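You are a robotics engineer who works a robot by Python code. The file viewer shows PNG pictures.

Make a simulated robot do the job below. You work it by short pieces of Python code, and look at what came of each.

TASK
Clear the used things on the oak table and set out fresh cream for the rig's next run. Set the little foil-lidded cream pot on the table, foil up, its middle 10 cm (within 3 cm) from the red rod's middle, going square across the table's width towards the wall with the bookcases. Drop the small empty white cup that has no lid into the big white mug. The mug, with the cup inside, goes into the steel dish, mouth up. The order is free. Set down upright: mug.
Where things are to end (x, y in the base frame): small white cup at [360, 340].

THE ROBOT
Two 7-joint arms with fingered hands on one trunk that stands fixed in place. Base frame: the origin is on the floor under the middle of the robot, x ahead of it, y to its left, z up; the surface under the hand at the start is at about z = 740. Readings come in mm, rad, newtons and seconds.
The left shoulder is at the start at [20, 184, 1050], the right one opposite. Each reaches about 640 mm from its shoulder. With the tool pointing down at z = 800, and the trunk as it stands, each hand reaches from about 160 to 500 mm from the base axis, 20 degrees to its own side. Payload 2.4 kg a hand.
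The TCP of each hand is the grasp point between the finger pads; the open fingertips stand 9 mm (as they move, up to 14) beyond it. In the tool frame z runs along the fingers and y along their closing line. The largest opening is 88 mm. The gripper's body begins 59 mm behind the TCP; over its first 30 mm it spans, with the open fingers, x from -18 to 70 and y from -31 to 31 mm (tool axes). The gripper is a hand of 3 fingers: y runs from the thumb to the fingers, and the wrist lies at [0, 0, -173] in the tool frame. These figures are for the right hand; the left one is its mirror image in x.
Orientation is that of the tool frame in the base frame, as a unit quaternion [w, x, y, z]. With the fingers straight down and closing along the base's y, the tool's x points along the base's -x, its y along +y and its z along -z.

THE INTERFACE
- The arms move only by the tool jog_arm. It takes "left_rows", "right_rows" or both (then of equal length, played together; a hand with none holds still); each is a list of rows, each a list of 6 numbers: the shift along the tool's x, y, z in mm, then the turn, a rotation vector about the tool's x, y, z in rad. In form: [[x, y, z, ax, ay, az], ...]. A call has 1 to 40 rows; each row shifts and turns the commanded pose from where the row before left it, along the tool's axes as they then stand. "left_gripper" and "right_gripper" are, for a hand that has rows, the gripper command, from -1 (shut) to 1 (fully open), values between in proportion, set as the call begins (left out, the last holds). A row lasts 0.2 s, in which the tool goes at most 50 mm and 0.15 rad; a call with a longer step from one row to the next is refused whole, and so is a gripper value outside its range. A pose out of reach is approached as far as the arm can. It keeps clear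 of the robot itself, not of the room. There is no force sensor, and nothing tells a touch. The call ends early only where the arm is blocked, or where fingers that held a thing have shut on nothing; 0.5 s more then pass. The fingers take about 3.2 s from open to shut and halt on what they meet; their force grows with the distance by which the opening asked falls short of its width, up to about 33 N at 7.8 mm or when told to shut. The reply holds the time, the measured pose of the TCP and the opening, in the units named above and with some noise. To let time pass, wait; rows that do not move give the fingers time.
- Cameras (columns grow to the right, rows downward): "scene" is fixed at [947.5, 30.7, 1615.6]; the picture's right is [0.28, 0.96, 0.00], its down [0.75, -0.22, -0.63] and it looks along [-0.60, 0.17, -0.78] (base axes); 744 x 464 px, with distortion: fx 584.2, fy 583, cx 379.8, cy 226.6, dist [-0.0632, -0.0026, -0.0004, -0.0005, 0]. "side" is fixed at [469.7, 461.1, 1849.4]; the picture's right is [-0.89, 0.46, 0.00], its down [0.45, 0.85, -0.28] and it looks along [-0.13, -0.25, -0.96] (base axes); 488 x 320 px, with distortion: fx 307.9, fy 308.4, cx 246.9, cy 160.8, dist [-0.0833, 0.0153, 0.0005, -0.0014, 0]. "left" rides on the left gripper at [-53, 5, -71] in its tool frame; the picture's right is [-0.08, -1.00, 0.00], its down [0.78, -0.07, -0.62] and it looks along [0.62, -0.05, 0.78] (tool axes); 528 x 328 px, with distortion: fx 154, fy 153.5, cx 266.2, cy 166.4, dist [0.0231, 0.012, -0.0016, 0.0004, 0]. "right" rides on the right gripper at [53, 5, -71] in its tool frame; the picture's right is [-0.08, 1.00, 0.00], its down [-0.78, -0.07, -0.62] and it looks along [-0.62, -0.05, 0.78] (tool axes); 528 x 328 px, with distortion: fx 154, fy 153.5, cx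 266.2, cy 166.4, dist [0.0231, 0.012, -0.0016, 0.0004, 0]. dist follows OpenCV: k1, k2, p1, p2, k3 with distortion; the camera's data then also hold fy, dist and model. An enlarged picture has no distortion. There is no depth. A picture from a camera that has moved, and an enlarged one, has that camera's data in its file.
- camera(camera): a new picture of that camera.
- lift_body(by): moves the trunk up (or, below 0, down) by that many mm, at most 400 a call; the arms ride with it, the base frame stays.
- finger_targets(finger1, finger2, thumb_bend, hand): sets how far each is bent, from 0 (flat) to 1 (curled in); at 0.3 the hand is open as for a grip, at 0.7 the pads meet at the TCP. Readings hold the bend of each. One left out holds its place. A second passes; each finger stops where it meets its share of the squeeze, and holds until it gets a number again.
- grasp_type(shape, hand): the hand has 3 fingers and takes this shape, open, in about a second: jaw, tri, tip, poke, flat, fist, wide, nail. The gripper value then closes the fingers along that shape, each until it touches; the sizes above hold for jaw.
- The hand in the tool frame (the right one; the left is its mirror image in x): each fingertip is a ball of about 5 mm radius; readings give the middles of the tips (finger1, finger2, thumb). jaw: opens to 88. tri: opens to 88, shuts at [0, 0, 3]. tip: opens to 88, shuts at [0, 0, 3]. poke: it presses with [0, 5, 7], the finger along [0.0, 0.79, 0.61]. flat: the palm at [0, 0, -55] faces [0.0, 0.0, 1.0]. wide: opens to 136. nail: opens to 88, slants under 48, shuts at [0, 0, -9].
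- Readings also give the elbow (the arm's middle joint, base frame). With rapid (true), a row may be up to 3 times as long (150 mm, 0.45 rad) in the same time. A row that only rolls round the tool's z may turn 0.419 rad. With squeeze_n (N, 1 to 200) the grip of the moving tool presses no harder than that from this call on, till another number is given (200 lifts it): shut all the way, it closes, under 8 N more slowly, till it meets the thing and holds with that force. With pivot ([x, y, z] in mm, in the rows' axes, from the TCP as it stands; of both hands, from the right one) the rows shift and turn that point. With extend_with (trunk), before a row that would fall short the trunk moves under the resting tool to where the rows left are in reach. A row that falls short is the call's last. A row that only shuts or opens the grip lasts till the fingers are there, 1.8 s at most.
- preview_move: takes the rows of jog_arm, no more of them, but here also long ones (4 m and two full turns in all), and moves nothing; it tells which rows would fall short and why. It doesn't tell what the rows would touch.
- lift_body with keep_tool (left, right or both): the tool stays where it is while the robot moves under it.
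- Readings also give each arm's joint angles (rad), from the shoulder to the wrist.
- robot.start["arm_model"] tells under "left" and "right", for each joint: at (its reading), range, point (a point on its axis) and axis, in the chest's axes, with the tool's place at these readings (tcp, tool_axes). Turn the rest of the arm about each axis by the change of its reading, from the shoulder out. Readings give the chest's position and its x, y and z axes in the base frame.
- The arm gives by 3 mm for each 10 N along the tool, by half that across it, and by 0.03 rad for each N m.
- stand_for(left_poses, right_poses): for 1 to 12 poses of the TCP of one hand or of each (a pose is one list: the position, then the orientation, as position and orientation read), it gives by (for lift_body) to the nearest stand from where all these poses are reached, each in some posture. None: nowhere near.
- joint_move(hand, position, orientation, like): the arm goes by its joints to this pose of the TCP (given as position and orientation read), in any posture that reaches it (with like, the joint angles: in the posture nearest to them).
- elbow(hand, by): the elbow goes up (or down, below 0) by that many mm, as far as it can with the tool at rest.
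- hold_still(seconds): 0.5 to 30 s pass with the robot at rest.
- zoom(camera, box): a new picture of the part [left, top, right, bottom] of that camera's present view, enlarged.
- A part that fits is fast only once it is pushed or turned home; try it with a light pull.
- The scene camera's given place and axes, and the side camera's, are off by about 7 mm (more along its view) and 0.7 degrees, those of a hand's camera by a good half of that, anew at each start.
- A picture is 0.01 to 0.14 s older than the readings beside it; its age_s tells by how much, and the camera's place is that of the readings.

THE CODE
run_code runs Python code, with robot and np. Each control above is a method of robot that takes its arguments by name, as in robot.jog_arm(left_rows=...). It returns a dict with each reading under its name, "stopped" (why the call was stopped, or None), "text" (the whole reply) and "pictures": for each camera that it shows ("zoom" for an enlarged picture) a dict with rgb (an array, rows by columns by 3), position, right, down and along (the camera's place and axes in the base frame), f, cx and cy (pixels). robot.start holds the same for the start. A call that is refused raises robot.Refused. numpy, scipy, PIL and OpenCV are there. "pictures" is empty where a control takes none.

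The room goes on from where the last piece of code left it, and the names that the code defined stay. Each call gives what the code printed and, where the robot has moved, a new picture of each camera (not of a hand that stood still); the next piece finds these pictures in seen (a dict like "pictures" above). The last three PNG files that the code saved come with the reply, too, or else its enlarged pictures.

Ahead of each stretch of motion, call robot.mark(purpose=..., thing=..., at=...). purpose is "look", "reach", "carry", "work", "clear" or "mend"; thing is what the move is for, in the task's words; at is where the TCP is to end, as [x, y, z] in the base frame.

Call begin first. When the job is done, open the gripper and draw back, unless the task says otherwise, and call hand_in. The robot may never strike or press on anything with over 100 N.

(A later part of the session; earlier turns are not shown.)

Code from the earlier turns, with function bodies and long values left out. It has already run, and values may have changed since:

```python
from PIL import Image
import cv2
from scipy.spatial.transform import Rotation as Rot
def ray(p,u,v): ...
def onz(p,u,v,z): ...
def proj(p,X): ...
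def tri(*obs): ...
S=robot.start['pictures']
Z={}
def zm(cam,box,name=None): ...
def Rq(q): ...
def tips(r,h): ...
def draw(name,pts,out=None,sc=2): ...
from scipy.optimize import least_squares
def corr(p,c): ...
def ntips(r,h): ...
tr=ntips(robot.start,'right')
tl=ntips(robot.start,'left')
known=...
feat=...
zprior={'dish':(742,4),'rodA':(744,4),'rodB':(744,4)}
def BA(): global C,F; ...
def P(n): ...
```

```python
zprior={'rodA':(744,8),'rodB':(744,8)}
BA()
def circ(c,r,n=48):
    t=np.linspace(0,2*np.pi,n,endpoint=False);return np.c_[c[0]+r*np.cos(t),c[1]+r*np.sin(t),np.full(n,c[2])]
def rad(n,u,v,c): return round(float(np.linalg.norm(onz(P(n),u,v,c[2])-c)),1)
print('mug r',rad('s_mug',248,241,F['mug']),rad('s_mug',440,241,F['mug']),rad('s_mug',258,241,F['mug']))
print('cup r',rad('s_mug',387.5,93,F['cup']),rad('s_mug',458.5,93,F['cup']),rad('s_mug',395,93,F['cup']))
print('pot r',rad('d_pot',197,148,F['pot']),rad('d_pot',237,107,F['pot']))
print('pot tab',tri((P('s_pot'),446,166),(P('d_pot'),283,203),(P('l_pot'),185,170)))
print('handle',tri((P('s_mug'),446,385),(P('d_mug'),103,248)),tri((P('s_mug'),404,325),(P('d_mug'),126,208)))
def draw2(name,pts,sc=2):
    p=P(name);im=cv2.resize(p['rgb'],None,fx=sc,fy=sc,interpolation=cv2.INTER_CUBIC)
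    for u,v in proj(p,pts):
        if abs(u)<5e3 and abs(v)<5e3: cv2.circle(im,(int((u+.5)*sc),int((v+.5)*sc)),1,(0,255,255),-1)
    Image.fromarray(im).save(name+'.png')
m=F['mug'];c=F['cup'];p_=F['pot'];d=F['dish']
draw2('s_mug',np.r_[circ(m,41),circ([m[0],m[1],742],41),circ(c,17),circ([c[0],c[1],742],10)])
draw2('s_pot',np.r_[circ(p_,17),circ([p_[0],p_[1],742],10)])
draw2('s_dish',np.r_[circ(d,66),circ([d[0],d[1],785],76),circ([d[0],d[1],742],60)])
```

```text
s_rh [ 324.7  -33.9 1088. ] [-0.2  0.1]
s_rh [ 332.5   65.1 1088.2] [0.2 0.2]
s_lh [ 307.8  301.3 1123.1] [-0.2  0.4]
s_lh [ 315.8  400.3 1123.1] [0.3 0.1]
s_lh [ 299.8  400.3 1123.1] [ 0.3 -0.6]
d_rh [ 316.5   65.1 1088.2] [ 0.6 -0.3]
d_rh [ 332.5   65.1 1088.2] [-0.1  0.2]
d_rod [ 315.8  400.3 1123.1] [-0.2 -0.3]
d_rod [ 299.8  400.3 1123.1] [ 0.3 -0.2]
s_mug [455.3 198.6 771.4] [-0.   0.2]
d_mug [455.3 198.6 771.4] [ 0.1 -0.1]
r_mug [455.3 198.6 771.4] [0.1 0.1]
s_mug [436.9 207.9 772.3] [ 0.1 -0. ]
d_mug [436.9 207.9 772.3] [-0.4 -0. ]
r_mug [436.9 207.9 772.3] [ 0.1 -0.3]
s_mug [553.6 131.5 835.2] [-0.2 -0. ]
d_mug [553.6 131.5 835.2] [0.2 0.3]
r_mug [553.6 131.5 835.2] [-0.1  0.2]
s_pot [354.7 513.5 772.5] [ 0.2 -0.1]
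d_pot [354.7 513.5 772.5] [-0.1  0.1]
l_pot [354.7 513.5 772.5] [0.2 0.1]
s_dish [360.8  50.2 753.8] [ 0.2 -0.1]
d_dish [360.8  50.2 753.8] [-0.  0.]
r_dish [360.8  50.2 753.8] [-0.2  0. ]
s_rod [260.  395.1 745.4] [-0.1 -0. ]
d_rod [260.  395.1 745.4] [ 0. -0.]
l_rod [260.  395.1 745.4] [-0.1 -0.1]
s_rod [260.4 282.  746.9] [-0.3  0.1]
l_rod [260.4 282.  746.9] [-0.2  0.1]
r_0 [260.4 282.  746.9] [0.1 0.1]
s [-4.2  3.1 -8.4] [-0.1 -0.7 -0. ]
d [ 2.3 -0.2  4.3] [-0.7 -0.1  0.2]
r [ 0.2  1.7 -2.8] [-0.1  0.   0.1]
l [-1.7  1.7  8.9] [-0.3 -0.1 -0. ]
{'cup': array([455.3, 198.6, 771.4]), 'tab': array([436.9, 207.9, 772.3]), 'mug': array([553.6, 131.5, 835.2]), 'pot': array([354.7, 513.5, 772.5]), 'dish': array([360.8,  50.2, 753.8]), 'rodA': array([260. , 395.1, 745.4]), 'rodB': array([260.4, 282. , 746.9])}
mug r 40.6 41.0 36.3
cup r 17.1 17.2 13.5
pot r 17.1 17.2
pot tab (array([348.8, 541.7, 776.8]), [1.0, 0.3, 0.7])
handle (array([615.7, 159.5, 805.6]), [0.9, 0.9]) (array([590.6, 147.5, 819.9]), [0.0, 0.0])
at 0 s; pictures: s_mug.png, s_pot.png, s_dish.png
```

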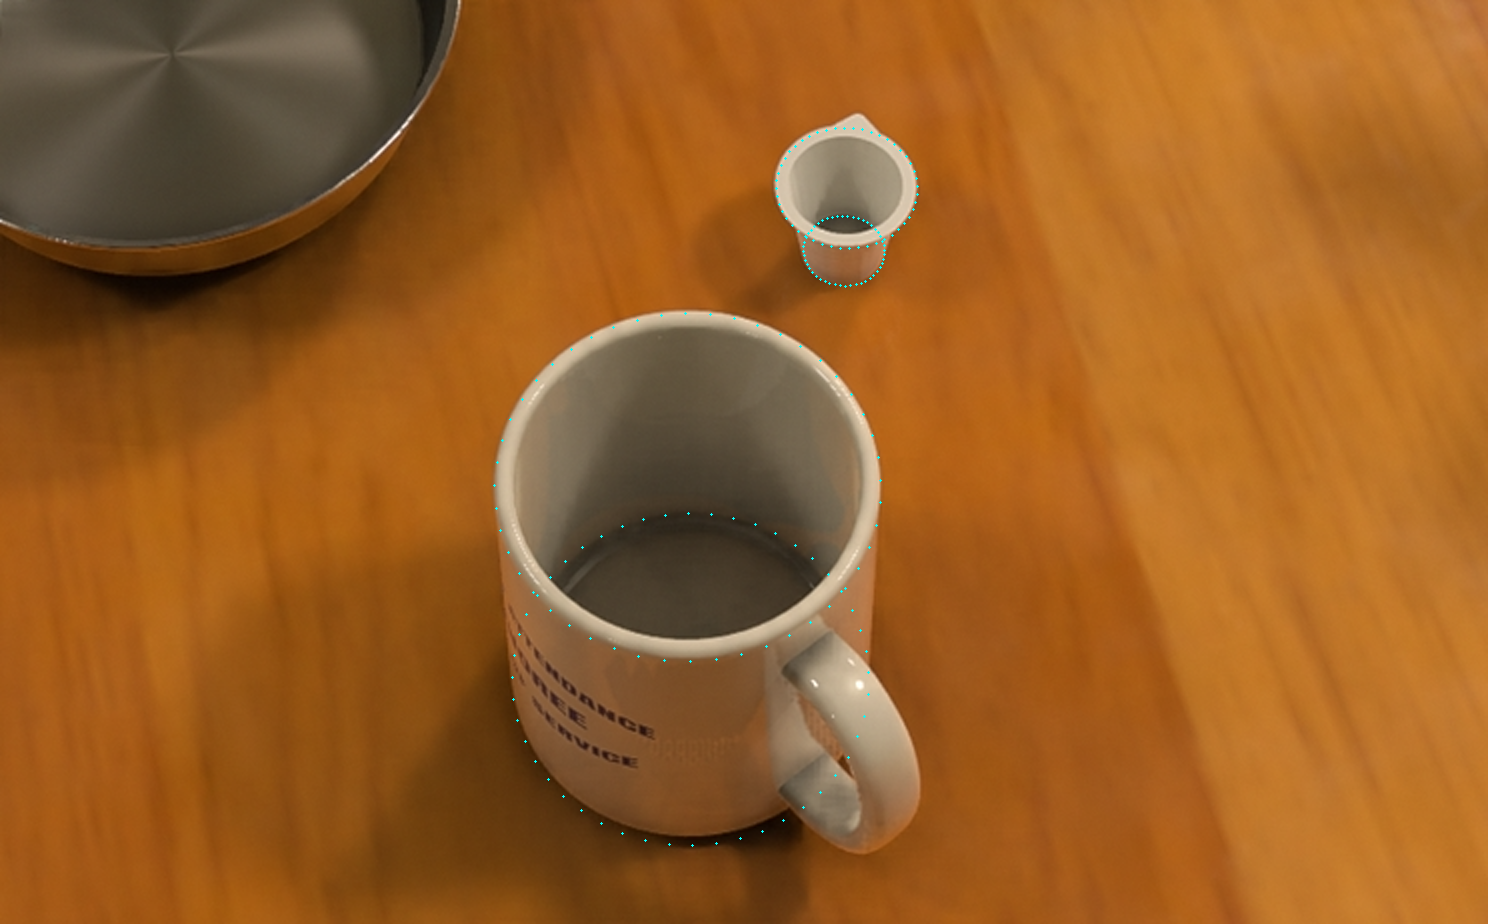

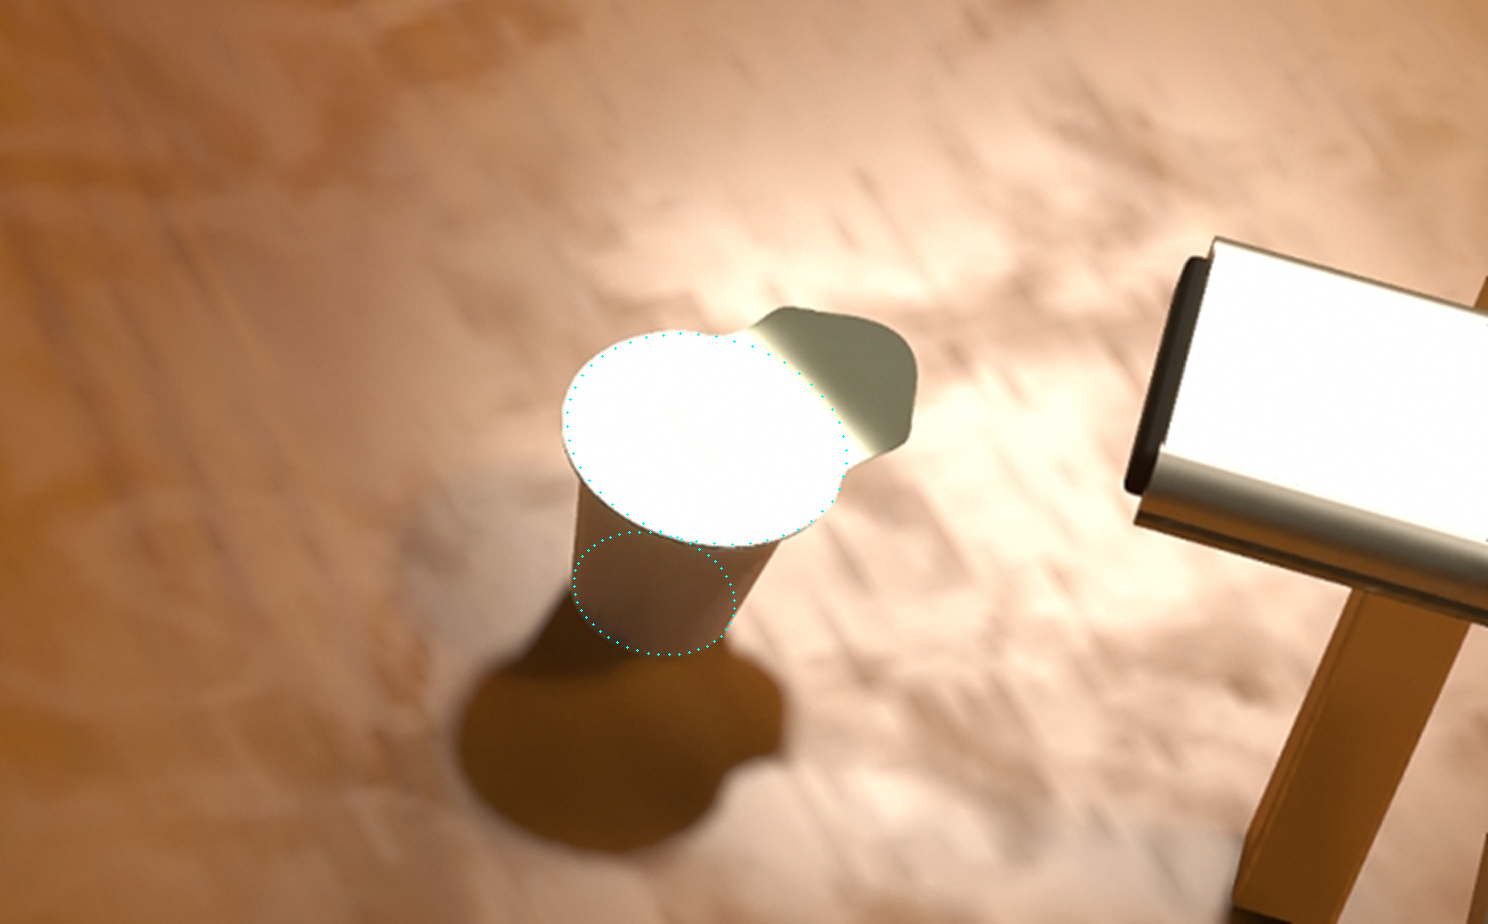

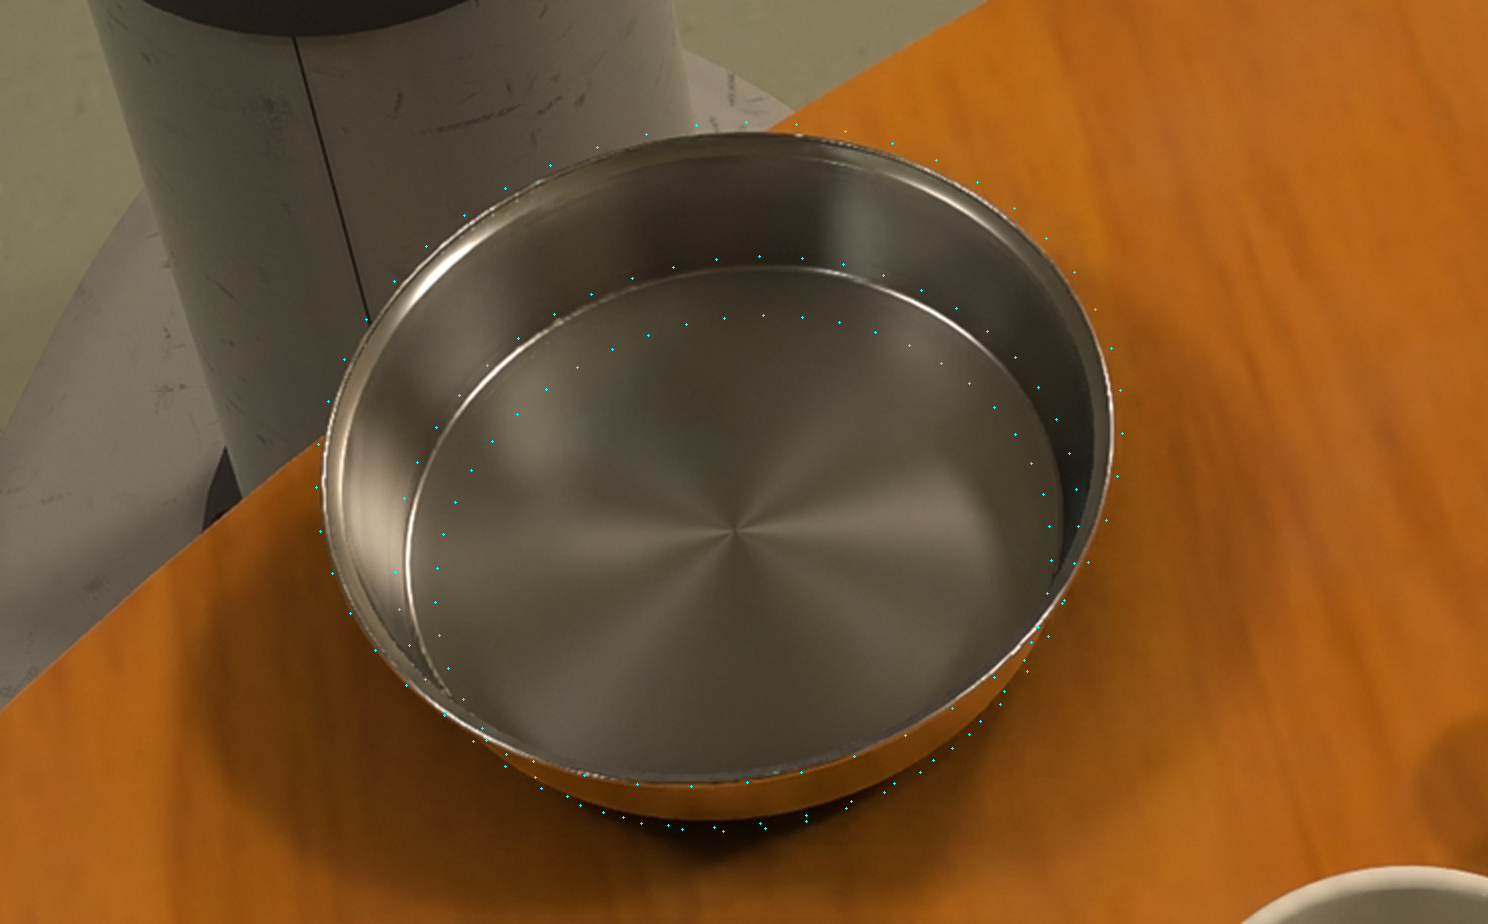

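```python
zm('scene',[530,140,680,345],'s_rig');zm('side',[195,230,300,300],'d_rig')
for nm,u,v,x in [('th j2',247,658,332),('th j1',291,484,333),('th base',390,220,325),('f j2',1185,527,339),('f j1',1077,380,340),('f base',840,165,333)]:
    o,r=ray(P('s_rh'),u/2,v/2);X=o+r*(x-o[0])/r[0];print(nm,X-np.array(robot.start['right_position']))
print('box',tri((P('s_rh'),725/2,303/2),(P('d_rh'),277/2,343/2)),tri((P('s_rh'),663/2,38/2),(P('d_rh'),256/2,270/2)))
```

```text
th j2 [  7.4 -46.5  13. ]
th j1 [  8.4 -37.7  33.9]
th base [  0.4 -22.5  56.2]
f j2 [14.4 46.1 13.4]
f j1 [15.4 38.1 34.7]
f base [ 8.4 20.  59.4]
box (array([ 365.5,   22.3, 1162.8]), [0.6, 0.6]) (array([ 366. ,   22.1, 1192.8]), [0.7, 0.7])
at 0 s; pictures: s_rig.png, d_rig.png
```

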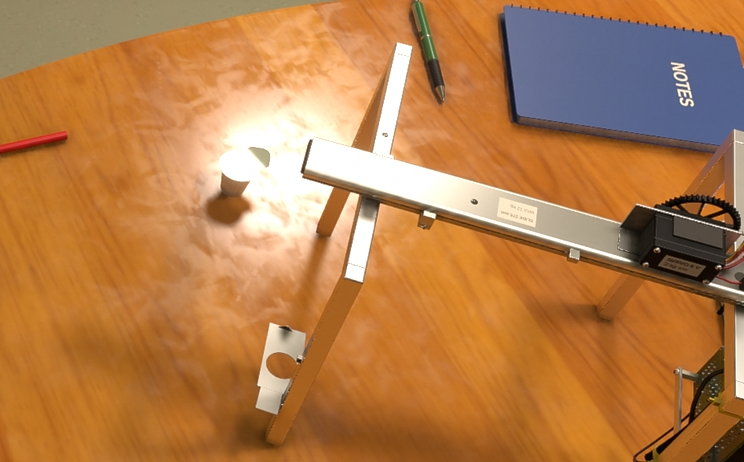

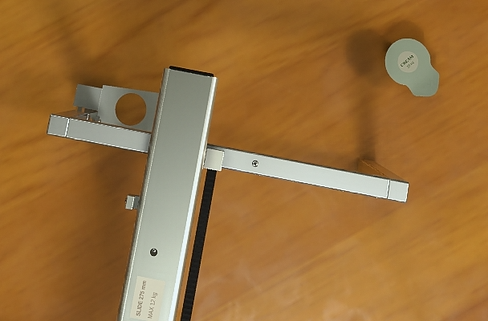

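```python
print('bar near end',tri((P('s_rig'),396,43),(P('d_rig'),409,183)))
print('bar far end',tri((P('s_rig'),344,278),(P('d_rig'),51,114)))
print('slide end',tri((P('s_rig'),312,139),(P('d_rig'),215,77)),tri((P('s_rig'),305,172),(P('d_rig'),166,69)))
print('screw',tri((P('s_rig'),385,134),(P('d_rig'),255,163)),tri((P('s_rig'),474,202),(P('d_rig'),154,252)))
print('feet',onz(P('s_rig'),317,232,742),onz(P('s_rig'),266,442,742))
print('holder',tri((P('s_rig'),281,365),(P('d_rig'),131,108)))
```

```text
bar near end (array([409. , 567.6, 955.4]), [0.3, 0.3])
bar far end (array([586.1, 428.7, 956.3]), [0.7, 0.7])
slide end (array([485.2, 456.5, 968.5]), [0.4, 0.4]) (array([509.9, 438.3, 968.6]), [0.6, 0.6])
screw (array([487.2, 513.2, 958. ]), [0.5, 0.5]) (array([563.8, 528.7, 970.9]), [0.5, 0.5])
feet [418.9 561.3 742. ] [587.7 429.7 742. ]
holder (array([553.6, 446. , 792. ]), [0.2, 0.2])
at 0 s; pictures: none, as the robot has not moved
```

```python
from scipy.interpolate import PchipInterpolator
def ori(az,tilt):
    a,t=np.radians([az,tilt]);z=np.array([np.sin(t)*np.cos(a),np.sin(t)*np.sin(a),-np.cos(t)]);y=np.array([-np.sin(a),np.cos(a),0])
    return np.c_[np.cross(y,z),y,z]
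cur=np.array([307.8,351.3,1126.1,0,0.])   # commanded x,y,z,az,tilt of the left hand
def torows(ps):
    rows=[]
    for a,b in zip(ps[:-1],ps[1:]):
        Ra,Rb=ori(*a[3:]),ori(*b[3:])
        rows.append([float(v) for v in np.r_[Ra.T@(b[:3]-a[:3]),Rot.from_matrix(Ra.T@Rb).as_rotvec()]])
    return rows
def plan(wps,v=40,w=.135,start=None):
    W=np.array([cur if start is None else start]+[np.array(x,float) for x in wps])
    cost=lambda r:np.maximum(np.linalg.norm(r[:,:3],axis=1)/v,np.linalg.norm(r[:,3:],axis=1)/w)
    s=np.r_[0,np.cumsum(cost(np.array(torows(W))))]
    f=PchipInterpolator(s,W);ss=np.linspace(0,s[-1],300);L=np.r_[0,np.cumsum(cost(np.array(torows(f(ss)))))]
    n=1
    while True:
        k=np.arange(n);pr=np.minimum(1,np.minimum((k+1)/2.5,(n-k)/3.5))
        if pr.sum()>=L[-1]:break
        n+=1
    return f(np.interp(np.r_[0,np.cumsum(pr)]/pr.sum()*L[-1],L,ss))
def rep(r):
    e=Rot.from_matrix(ori(*cur[3:]).T@Rq(r['left_orientation'])).as_rotvec()
    print('t',r['time_s'],'stopped',r['stopped'],'pos',r['left_position'],'err',np.array(r['left_position'])-cur[:3],np.degrees(e),'w',r['left_gripper_width'])
    print(' q',r['left_joint angles'],'elbow',r['left_elbow'],'chest',r['chest position'],'bend',r['left_bend'],'tips',r['left_fingertips'])
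def go(wps,v=40,w=.135,**kw):
    global cur,last
    ps=plan(wps,v,w);rows=torows(ps)
    last=robot.jog_arm(left_rows=rows,**kw);cur=ps[-1].copy();print(len(rows),'rows');rep(last)
    if last['stopped']: print(last['text'])
    return last
def pose(X,az,tilt,back=0): return np.r_[np.array(X,float)-back*ori(az,tilt)[:,2],az,tilt]
def pv(wps): 
    print(robot.preview_move(left_rows=torows(np.array([cur]+list(wps))))['text'])
potG=[354.7,513.5,759.5]
seq=[pose(potG,100,22,70),pose(potG,100,22,6),pose([355,500,810],95,22,6),pose([360,340,759.5],60,22,6),pose([360,340,759.5],60,22,60),
 pose([455,198.6,759],0,35,60),pose([455,198.6,759],0,35,6),pose([465,190,885],0,35,6),pose([553.6,131.5,880],0,35,6),pose([553.6,131.5,825],0,35,6),pose([553.6,131.5,805],0,55,0),pose([553.6,131.5,875],0,55,0),pose([357,50,875],-15,55,0),pose([357,50,817],-15,55,0),pose([357,50,817],-15,55,80)]
pv(seq)
```

```text
left hand would fall short: row 15 (row 15: joint 4 at its end (1 is at the shoulder); short by 14.0 mm and 0.0 rad; the last pose is in reach with the trunk moved by 50.0 mm; with extend_with the robot looks for a place from which the rows are in reach)
left fingertips at the last pose, as now bent (base frame): [[313.0, 112.0, 868.0], [305.0, 114.0, 855.0], [283.0, 17.0, 862.0]]
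at 0 s; pictures: scene, side
```

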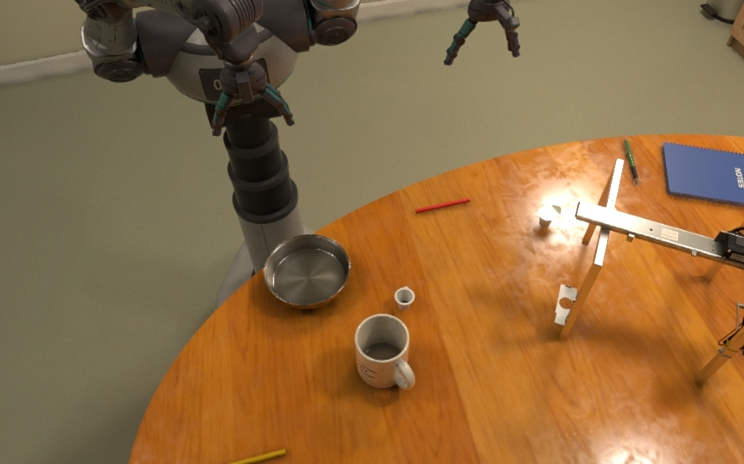

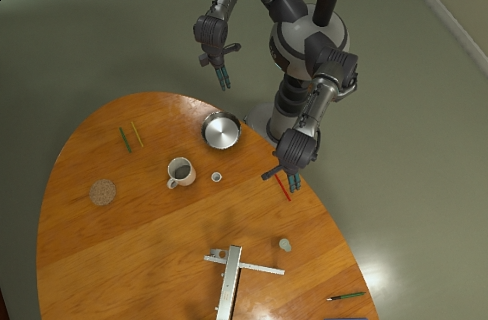

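```python
g=pose(potG,100,24,6)
robot.mark(purpose='reach',thing='foil-lidded cream pot',at=[float(x) for x in g[:3].round()])
go([pose(potG,100,24,62)],left_gripper=0.3)
zm('left',[200,90,340,230],'l_pot2');zm('scene',[480,150,600,250],'s_pot2')
draw2('l_pot2',np.r_[circ(F['pot'],17),circ([*F['pot'][:2],742],10),tips(last,'left'),[F['pot']]])
draw2('s_pot2',np.r_[circ(F['pot'],17),tips(last,'left')])
```

```text
16 rows
t 3.9 stopped None pos [359.1, 489.4, 815.8] err [ 0.   0.7 -0.3] [0.  0.2 0. ] w 55.2
 q [1.691, 0.215, -0.932, 0.995, 0.702, -0.812, 2.48] elbow [249.9, 253.8, 1061.1] chest [0.7, 0.5, 1049.3] bend [0.44, 0.44, 0.47] tips [[-8.1, 34.4, 3.6], [8.0, 34.2, 3.6], [0.0, -34.4, 2.0]]
at 4 s; pictures: scene, left, side, l_pot2.png, s_pot2.png
```

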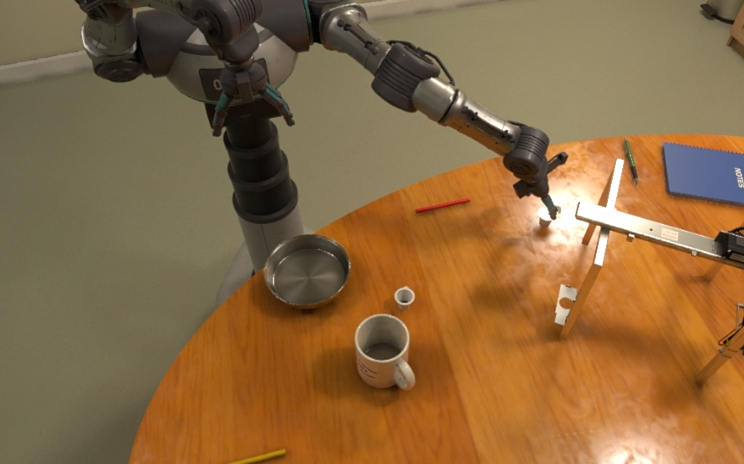

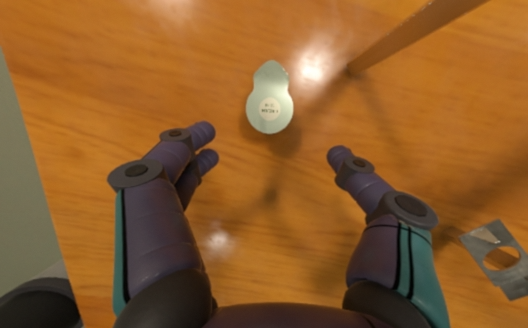

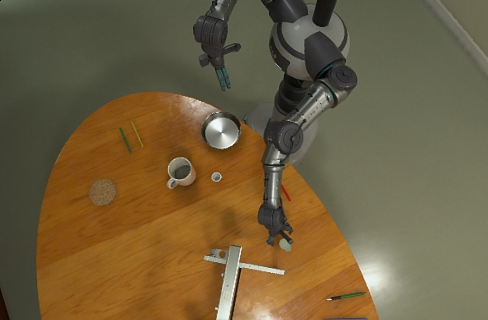

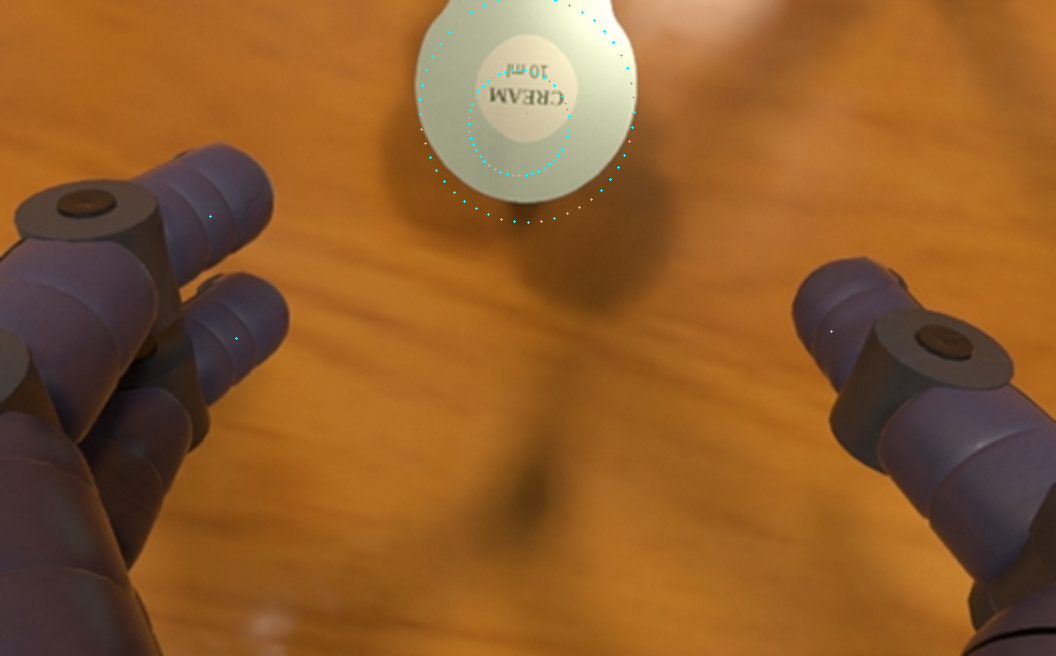

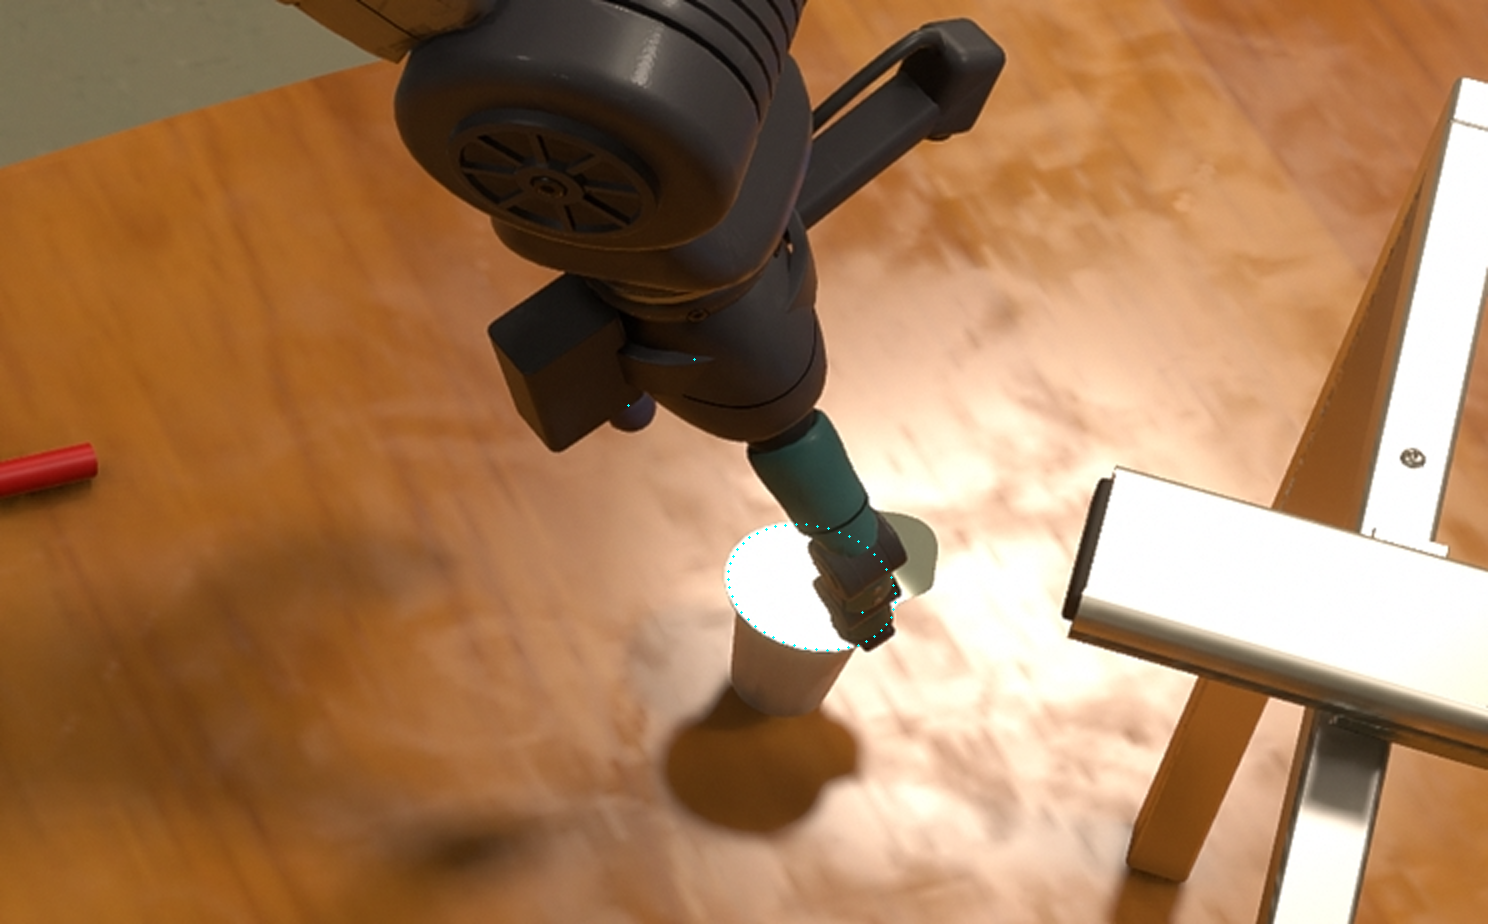

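```python
t=tips(last,'left')
known+=[(t[0],'l_pot2',113,95),(t[1],'l_pot2',125,156),(t[2],'l_pot2',422,154),(t[1],'s_pot2',315.5,204.5)]
feat['pot'].append(('l_pot2',263,43.7))
BA()
```

```text
s_rh [ 324.7  -33.9 1088. ] [-0.3  0. ]
s_rh [ 332.5   65.1 1088.2] [0.1 0.2]
s_lh [ 307.8  301.3 1123.1] [-0.2  0.5]
s_lh [ 315.8  400.3 1123.1] [0.3 0.3]
s_lh [ 299.8  400.3 1123.1] [ 0.4 -0.4]
d_rh [ 316.5   65.1 1088.2] [ 0.5 -0.2]
d_rh [ 332.5   65.1 1088.2] [-0.1  0.2]
d_rod [ 315.8  400.3 1123.1] [-0.5 -0.2]
d_rod [ 299.8  400.3 1123.1] [ 0.  -0.2]
l_pot2 [323.7 492.2 815.8] [-0.3  0. ]
l_pot2 [326.4 477.7 809.3] [-0.3  0.5]
l_pot2 [392.8 496.1 814. ] [ 0. -0.]
s_pot2 [326.4 477.7 809.3] [-0.5 -0.1]
s_mug [454.1 199.  770.4] [0.  0.2]
d_mug [454.1 199.  770.4] [ 0.1 -0.2]
r_mug [454.1 199.  770.4] [0.1 0.1]
s_mug [435.6 208.3 771.3] [ 0.1 -0. ]
d_mug [435.6 208.3 771.3] [-0.4 -0.1]
r_mug [435.6 208.3 771.3] [ 0.1 -0.3]
s_mug [552.6 131.9 834.1] [-0.2 -0. ]
d_mug [552.6 131.9 834.1] [0.2 0.3]
r_mug [552.6 131.9 834.1] [-0.1  0.2]
s_pot [353.  514.4 771.8] [ 0.5 -0.2]
d_pot [353.  514.4 771.8] [-0.   0.2]
l_pot [353.  514.4 771.8] [0.5 0.1]
l_pot2 [353.  514.4 771.8] [0.  0.2]
s_dish [359.4  50.4 752.9] [ 0.1 -0. ]
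d_dish [359.4  50.4 752.9] [-0. -0.]
r_dish [359.4  50.4 752.9] [-0.1 -0. ]
s_rod [258.1 395.6 744.7] [-0.1 -0. ]
d_rod [258.1 395.6 744.7] [ 0.1 -0.1]
l_rod [258.1 395.6 744.7] [-0.1 -0.1]
s_rod [258.7 282.1 746.5] [-0.5 -0.1]
l_rod [258.7 282.1 746.5] [-0.4 -0.1]
r_0 [258.7 282.1 746.5] [0.1 0.1]
s [-3.5  5.  -7.8] [ 0.  -0.8 -0. ]
d [-0.5  0.3  3.7] [-0.6  0.1  0.1]
r [ 0.2  0.8 -3.4] [-0.   0.1  0.1]
l [-3.4  4.4  9.1] [-0.2  0.   0. ]
{'cup': array([454.1, 199. , 770.4]), 'tab': array([435.6, 208.3, 771.3]), 'mug': array([552.6, 131.9, 834.1]), 'pot': array([353. , 514.4, 771.8]), 'dish': array([359.4,  50.4, 752.9]), 'rodA': array([258.1, 395.6, 744.7]), 'rodB': array([258.7, 282.1, 746.5])}
at 4 s; pictures: none, as the robot has not moved
```

```python
potG=[354.0,514.3,759.3]
go([pose(potG,100,24,3.5)],v=22)
def grip(val,n=1,**kw):
    global last
    last=robot.jog_arm(left_rows=[[0]*6]*n,left_gripper=val,**kw);rep(last);return last
grip(-1,squeeze_n=5)
zm('left',[180,90,360,230],'l_pot3');zm('scene',[505,180,585,245],'s_pot3');
```

```text
5 rows
t 5.4 stopped None pos [354.3, 513.1, 761.8] err [ 0.1  0.2 -0.7] [0.2 0.1 0.2] w 55.2
 q [1.461, 0.372, -0.89, 0.674, 0.716, -0.836, 2.569] elbow [234.3, 288.3, 1006.8] chest [0.7, 0.5, 1049.3] bend [0.44, 0.44, 0.47] tips [[-8.1, 34.4, 3.6], [8.0, 34.2, 3.6], [0.0, -34.4, 2.0]]
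t 7.6 stopped None pos [354.2, 513.1, 761.8] err [-0.   0.2 -0.7] [0.2 0.1 0.2] w 19.8
 q [1.461, 0.372, -0.89, 0.674, 0.716, -0.836, 2.569] elbow [234.3, 288.3, 1006.8] chest [0.7, 0.5, 1049.3] bend [0.61, 0.62, 0.6] tips [[-8.8, 14.6, 4.2], [8.0, 14.4, 3.6], [-0.4, -17.8, 3.0]]
at 8 s; pictures: scene, left, side, l_pot3.png, s_pot3.png
```

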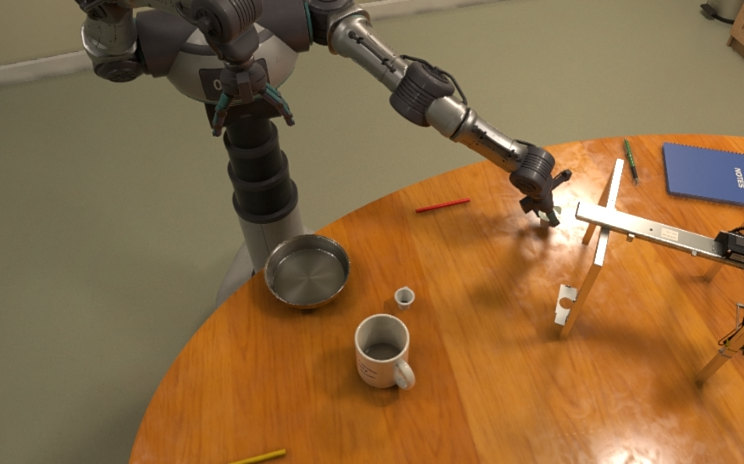

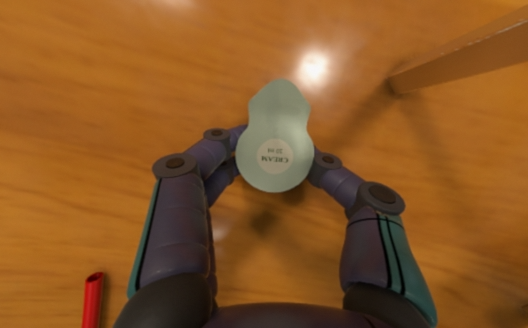

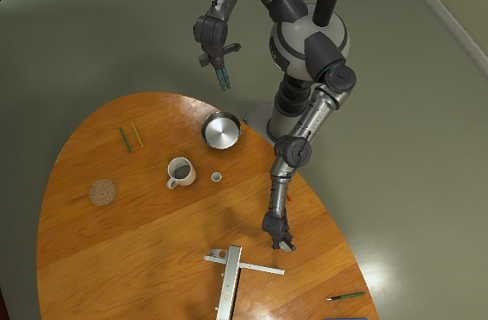

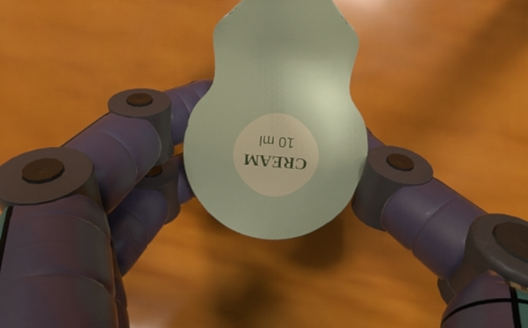

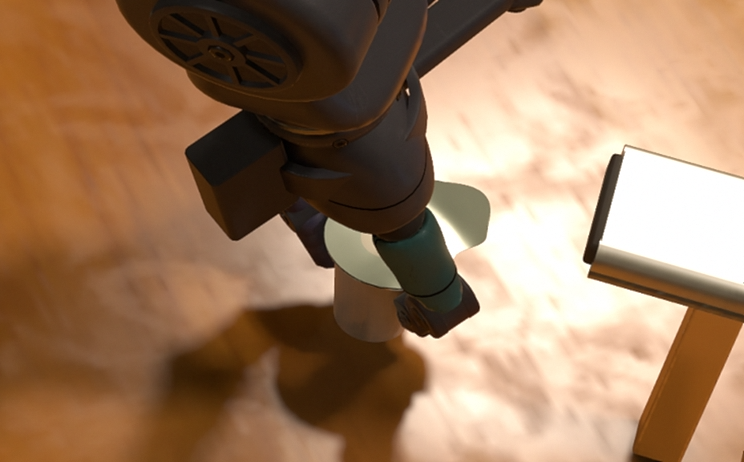

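```python
def fitcircle(obs,c0,r0,centers=(),fixr=True):
    # obs: (name,u,v) points on the circle
    def res(x):
        c=x[:3];n=np.array([x[3],x[4],1]);n/=np.linalg.norm(n);out=[]
        for nm,u,v in obs:
            o,r=ray(P(nm),u,v);X=o+r*((c-o)@n)/(r@n);out.append((np.linalg.norm(X-c)-x[5])*(3 if nm[0]=='l' else 1))
        for nm,u,v in centers:
            o,r=ray(P(nm),u,v);X=o+r*((c-o)@n)/(r@n);out+=list((X-c)*(3 if nm[0]=='l' else 1))
        out.append((x[5]-r0)*(10 if fixr else .01));return out
    s=least_squares(res,np.r_[c0,0,0,r0]);x=s.x
    print('c',x[:3],'lean deg',np.degrees(np.arctan(x[3:5])),'r',round(x[5],1),'rms',round(float(np.sqrt(np.mean(s.fun**2))),2));return x
obs=[('l_pot3',*a) for a in [(183,150),(188,120),(190,184),(210,214),(240,233),(275,239.5),(310,232),(340,211),(360,181),(367.5,145),(363,120)]]
x=fitcircle(obs,F['pot'],17.2,[('l_pot3',275,154.5)])
obs+=[('s_pot3',*a) for a in [(324,232),(330,255),(350,276),(375,286),(398,288)]]
x=fitcircle(obs,F['pot'],17.2,[('l_pot3',275,154.5)])
def tcirc(c,n,r,k=48):
    n=np.array(n,float);n/=np.linalg.norm(n);a=np.cross(n,[1,0,0]);a/=np.linalg.norm(a);b=np.cross(n,a);t=np.linspace(0,2*np.pi,k,endpoint=False)
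    return c+r*(np.outer(np.cos(t),a)+np.outer(np.sin(t),b))
n=np.r_[x[3:5],1];n/=np.linalg.norm(n)
pts=np.r_[tcirc(x[:3],n,17.2),tcirc(x[:3]-30*n,n,10),tips(last,'left')]
zm('side',[265,228,305,258],'d_pot3')
draw2('l_pot3',pts);draw2('s_pot3',pts);draw2('d_pot3',pts)
```

```text
c [354.1 513.8 774.8] lean deg [-1.1 -0.4] r 17.2 rms 0.14
c [354.4 513.2 774.1] lean deg [ 0.3 -3.6] r 17.3 rms 0.58
at 8 s; pictures: l_pot3.png, s_pot3.png, d_pot3.png
```

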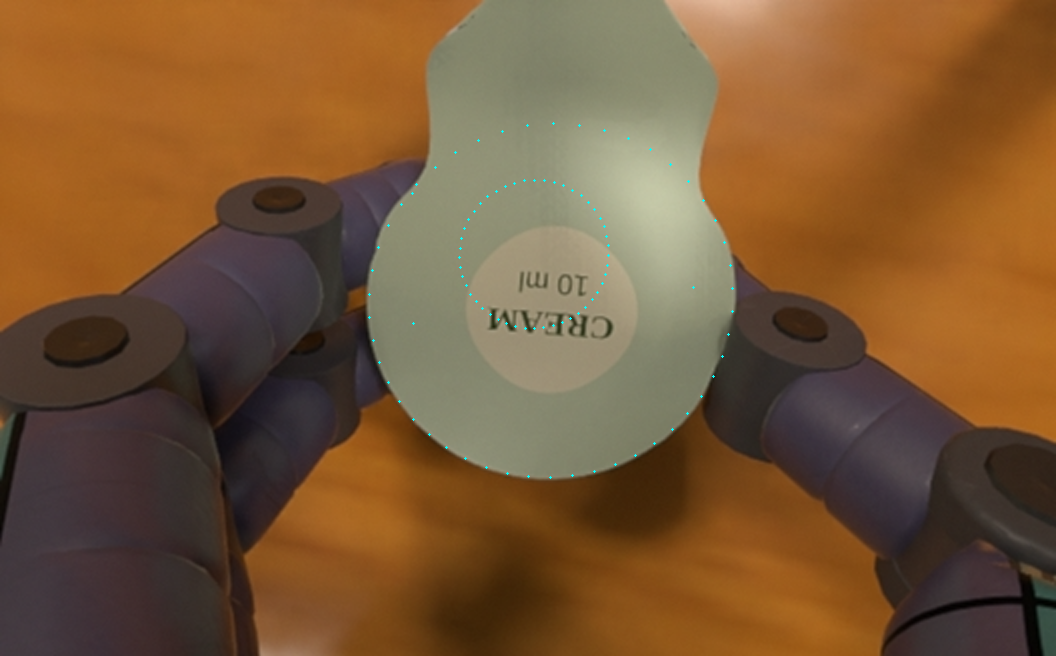

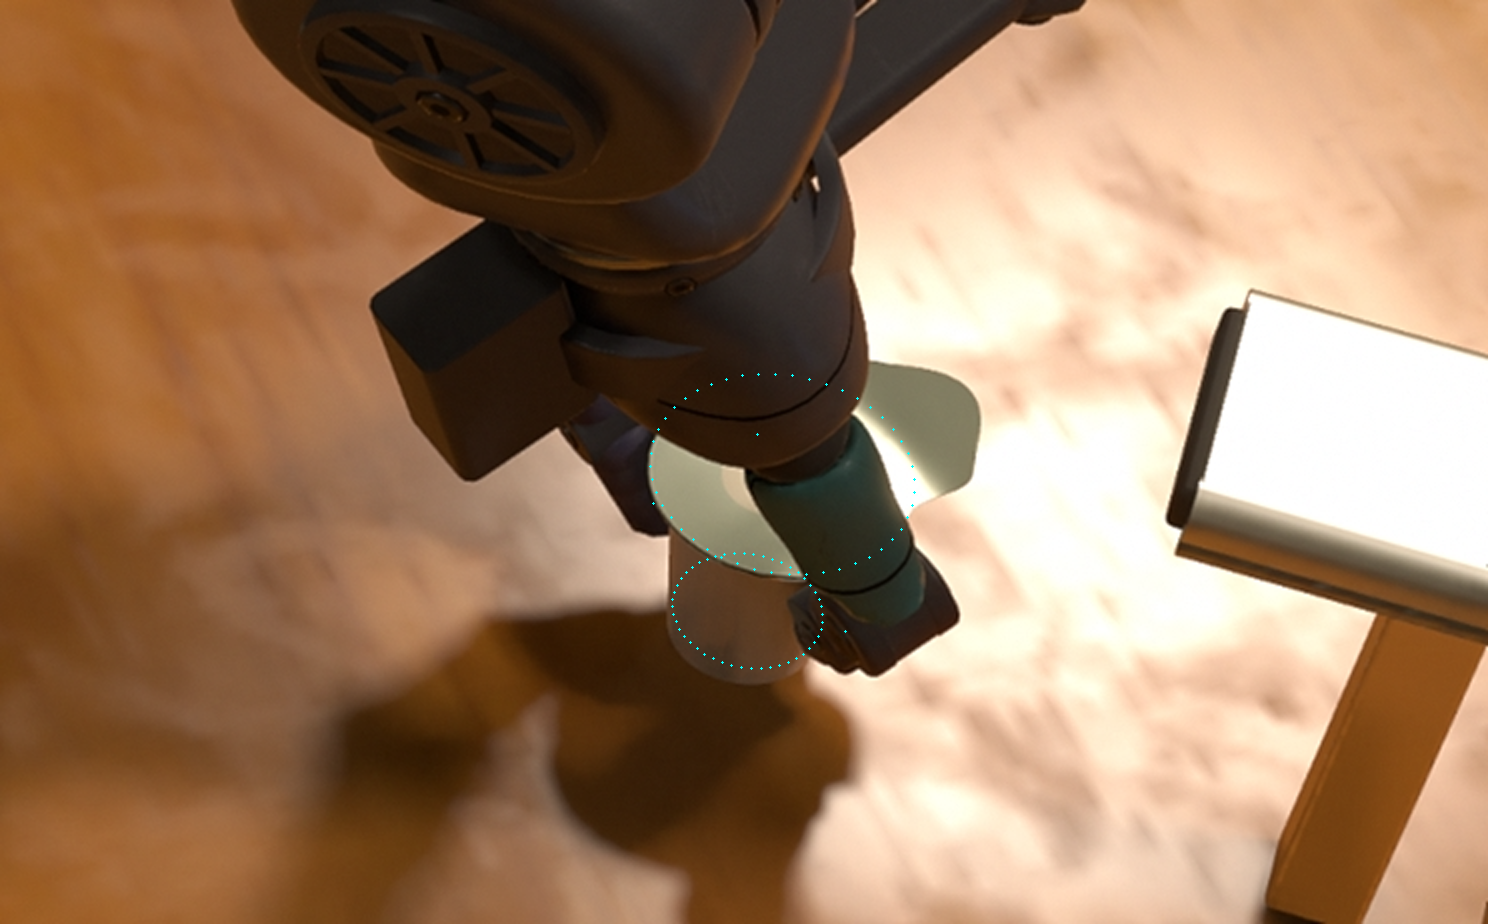

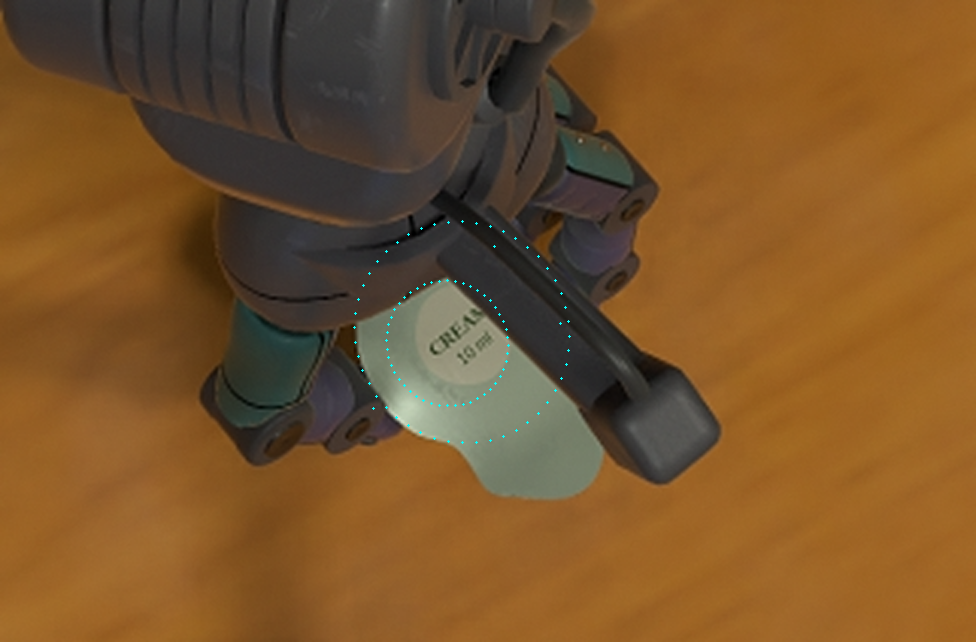

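```python
def go2(segs,**kw):
    global cur,last
    ps=[cur]
    for wps,v in segs: ps+=list(plan(wps,v,start=ps[-1])[1:])
    rows=torows(np.array(ps));last=robot.jog_arm(left_rows=rows,**kw);cur=ps[-1].copy();print(len(rows),'rows');rep(last)
    if last['stopped']: print(last['text'])
    return last
pl=pose([359.5,339.5,759.0],55,24,3.5)
robot.mark(purpose='carry',thing='foil-lidded cream pot',at=[float(x) for x in pl[:3].round()])
go2([([pose([354,508,787],98,24,3.5),pose([356,430,805],77,24,3.5),pose([359.5,345,787],56,24,3.5),pose([359.5,339.5,765],55,24,3.5)],30),([pl],10)])
zm('left',[180,90,360,230],'l_pot4');zm('scene',[420,215,500,275],'s_pot4');zm('right',[400,40,470,100],'r_pot4');
```

```text
12 rows
t 10.3 stopped None pos [360.7, 336.2, 762.8] err [ 2.  -2.1  0.6] [-0.1  0.2  0. ] w 18.8
 q [1.97, 0.068, -0.326, 1.721, 0.641, 0.04, 1.735] elbow [252.1, 211.3, 1117.5] chest [0.7, 0.5, 1049.3] bend [0.62, 0.63, 0.6] tips [[-7.9, 13.8, 4.3], [8.2, 13.2, 2.8], [-0.8, -16.2, 3.4]]
at 11 s; pictures: scene, left, side, l_pot4.png, s_pot4.png, r_pot4.png
```

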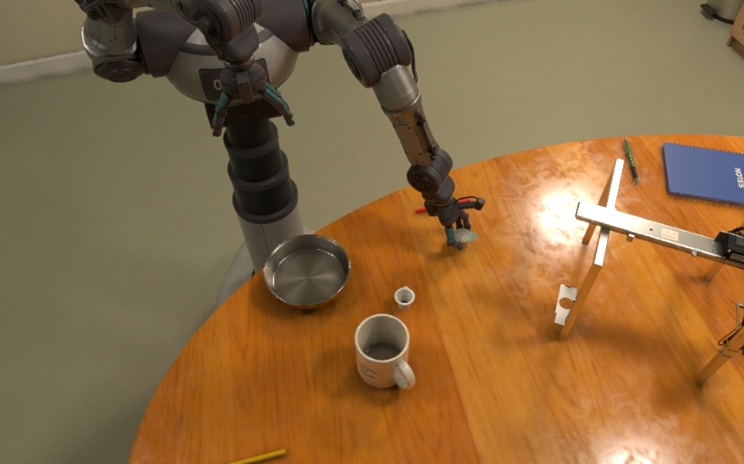

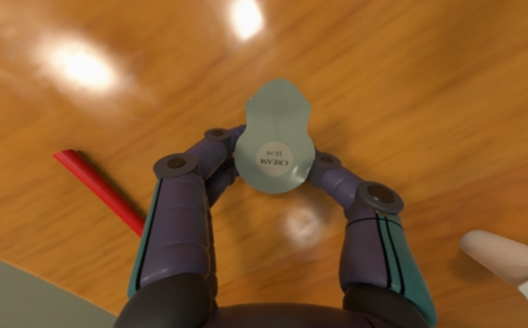

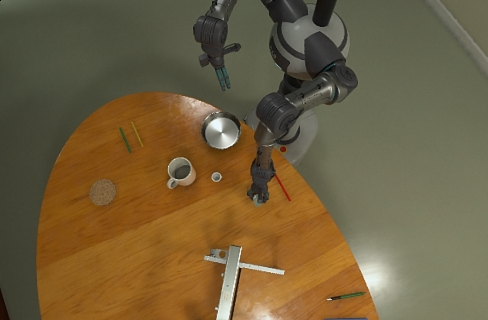

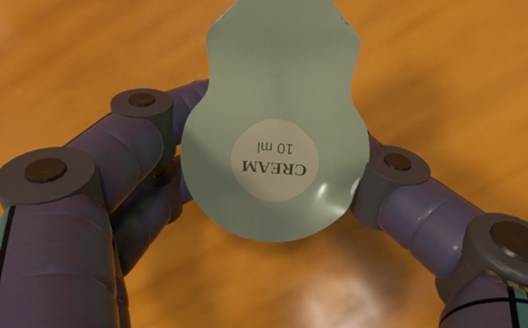

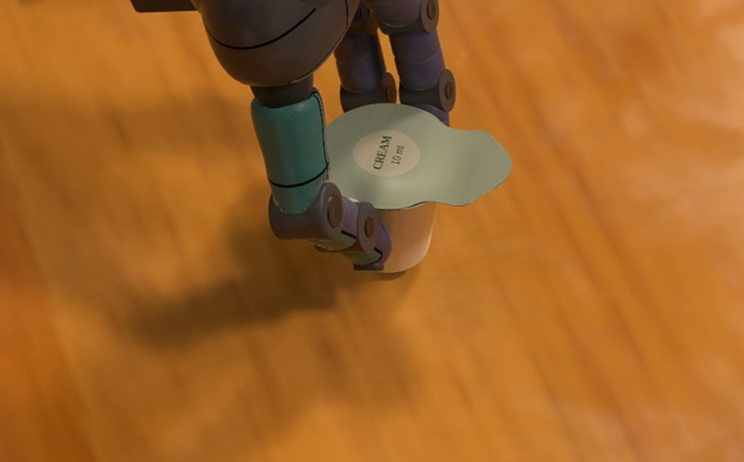

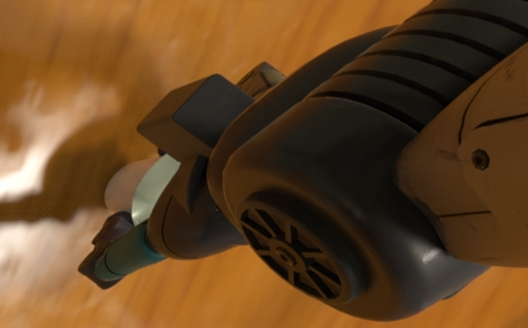

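```python
obs=[('l_pot4',*a) for a in [(181,152),(186,122),(188,186),(208,216),(240,237),(275,242),(310,235),(341,214),(362,183),(370,147),(365,121)]]
obs+=[('s_pot4',*a) for a in [(328,126),(355,108),(388,103),(420,108),(440,120),(395,208),(370,205),(345,196)]]
x=fitcircle(obs,[360,338,773],17.2,[('l_pot4',275,159.5),('s_pot4',386.5,153.5)])
n=np.r_[x[3:5],1];n/=np.linalg.norm(n)
pts=np.r_[tcirc(x[:3],n,17.2),tcirc(x[:3]-30.5*n,n,10),tips(last,'left')]
draw2('s_pot4',pts)
r=robot.camera(camera='left');print({k:v for k,v in r.items() if k.startswith('left')})
```

```text
c [359.2 338.9 775.3] lean deg [-3.7  0.1] r 17.4 rms 1.17
{}
at 11 s; pictures: s_pot4.png
```

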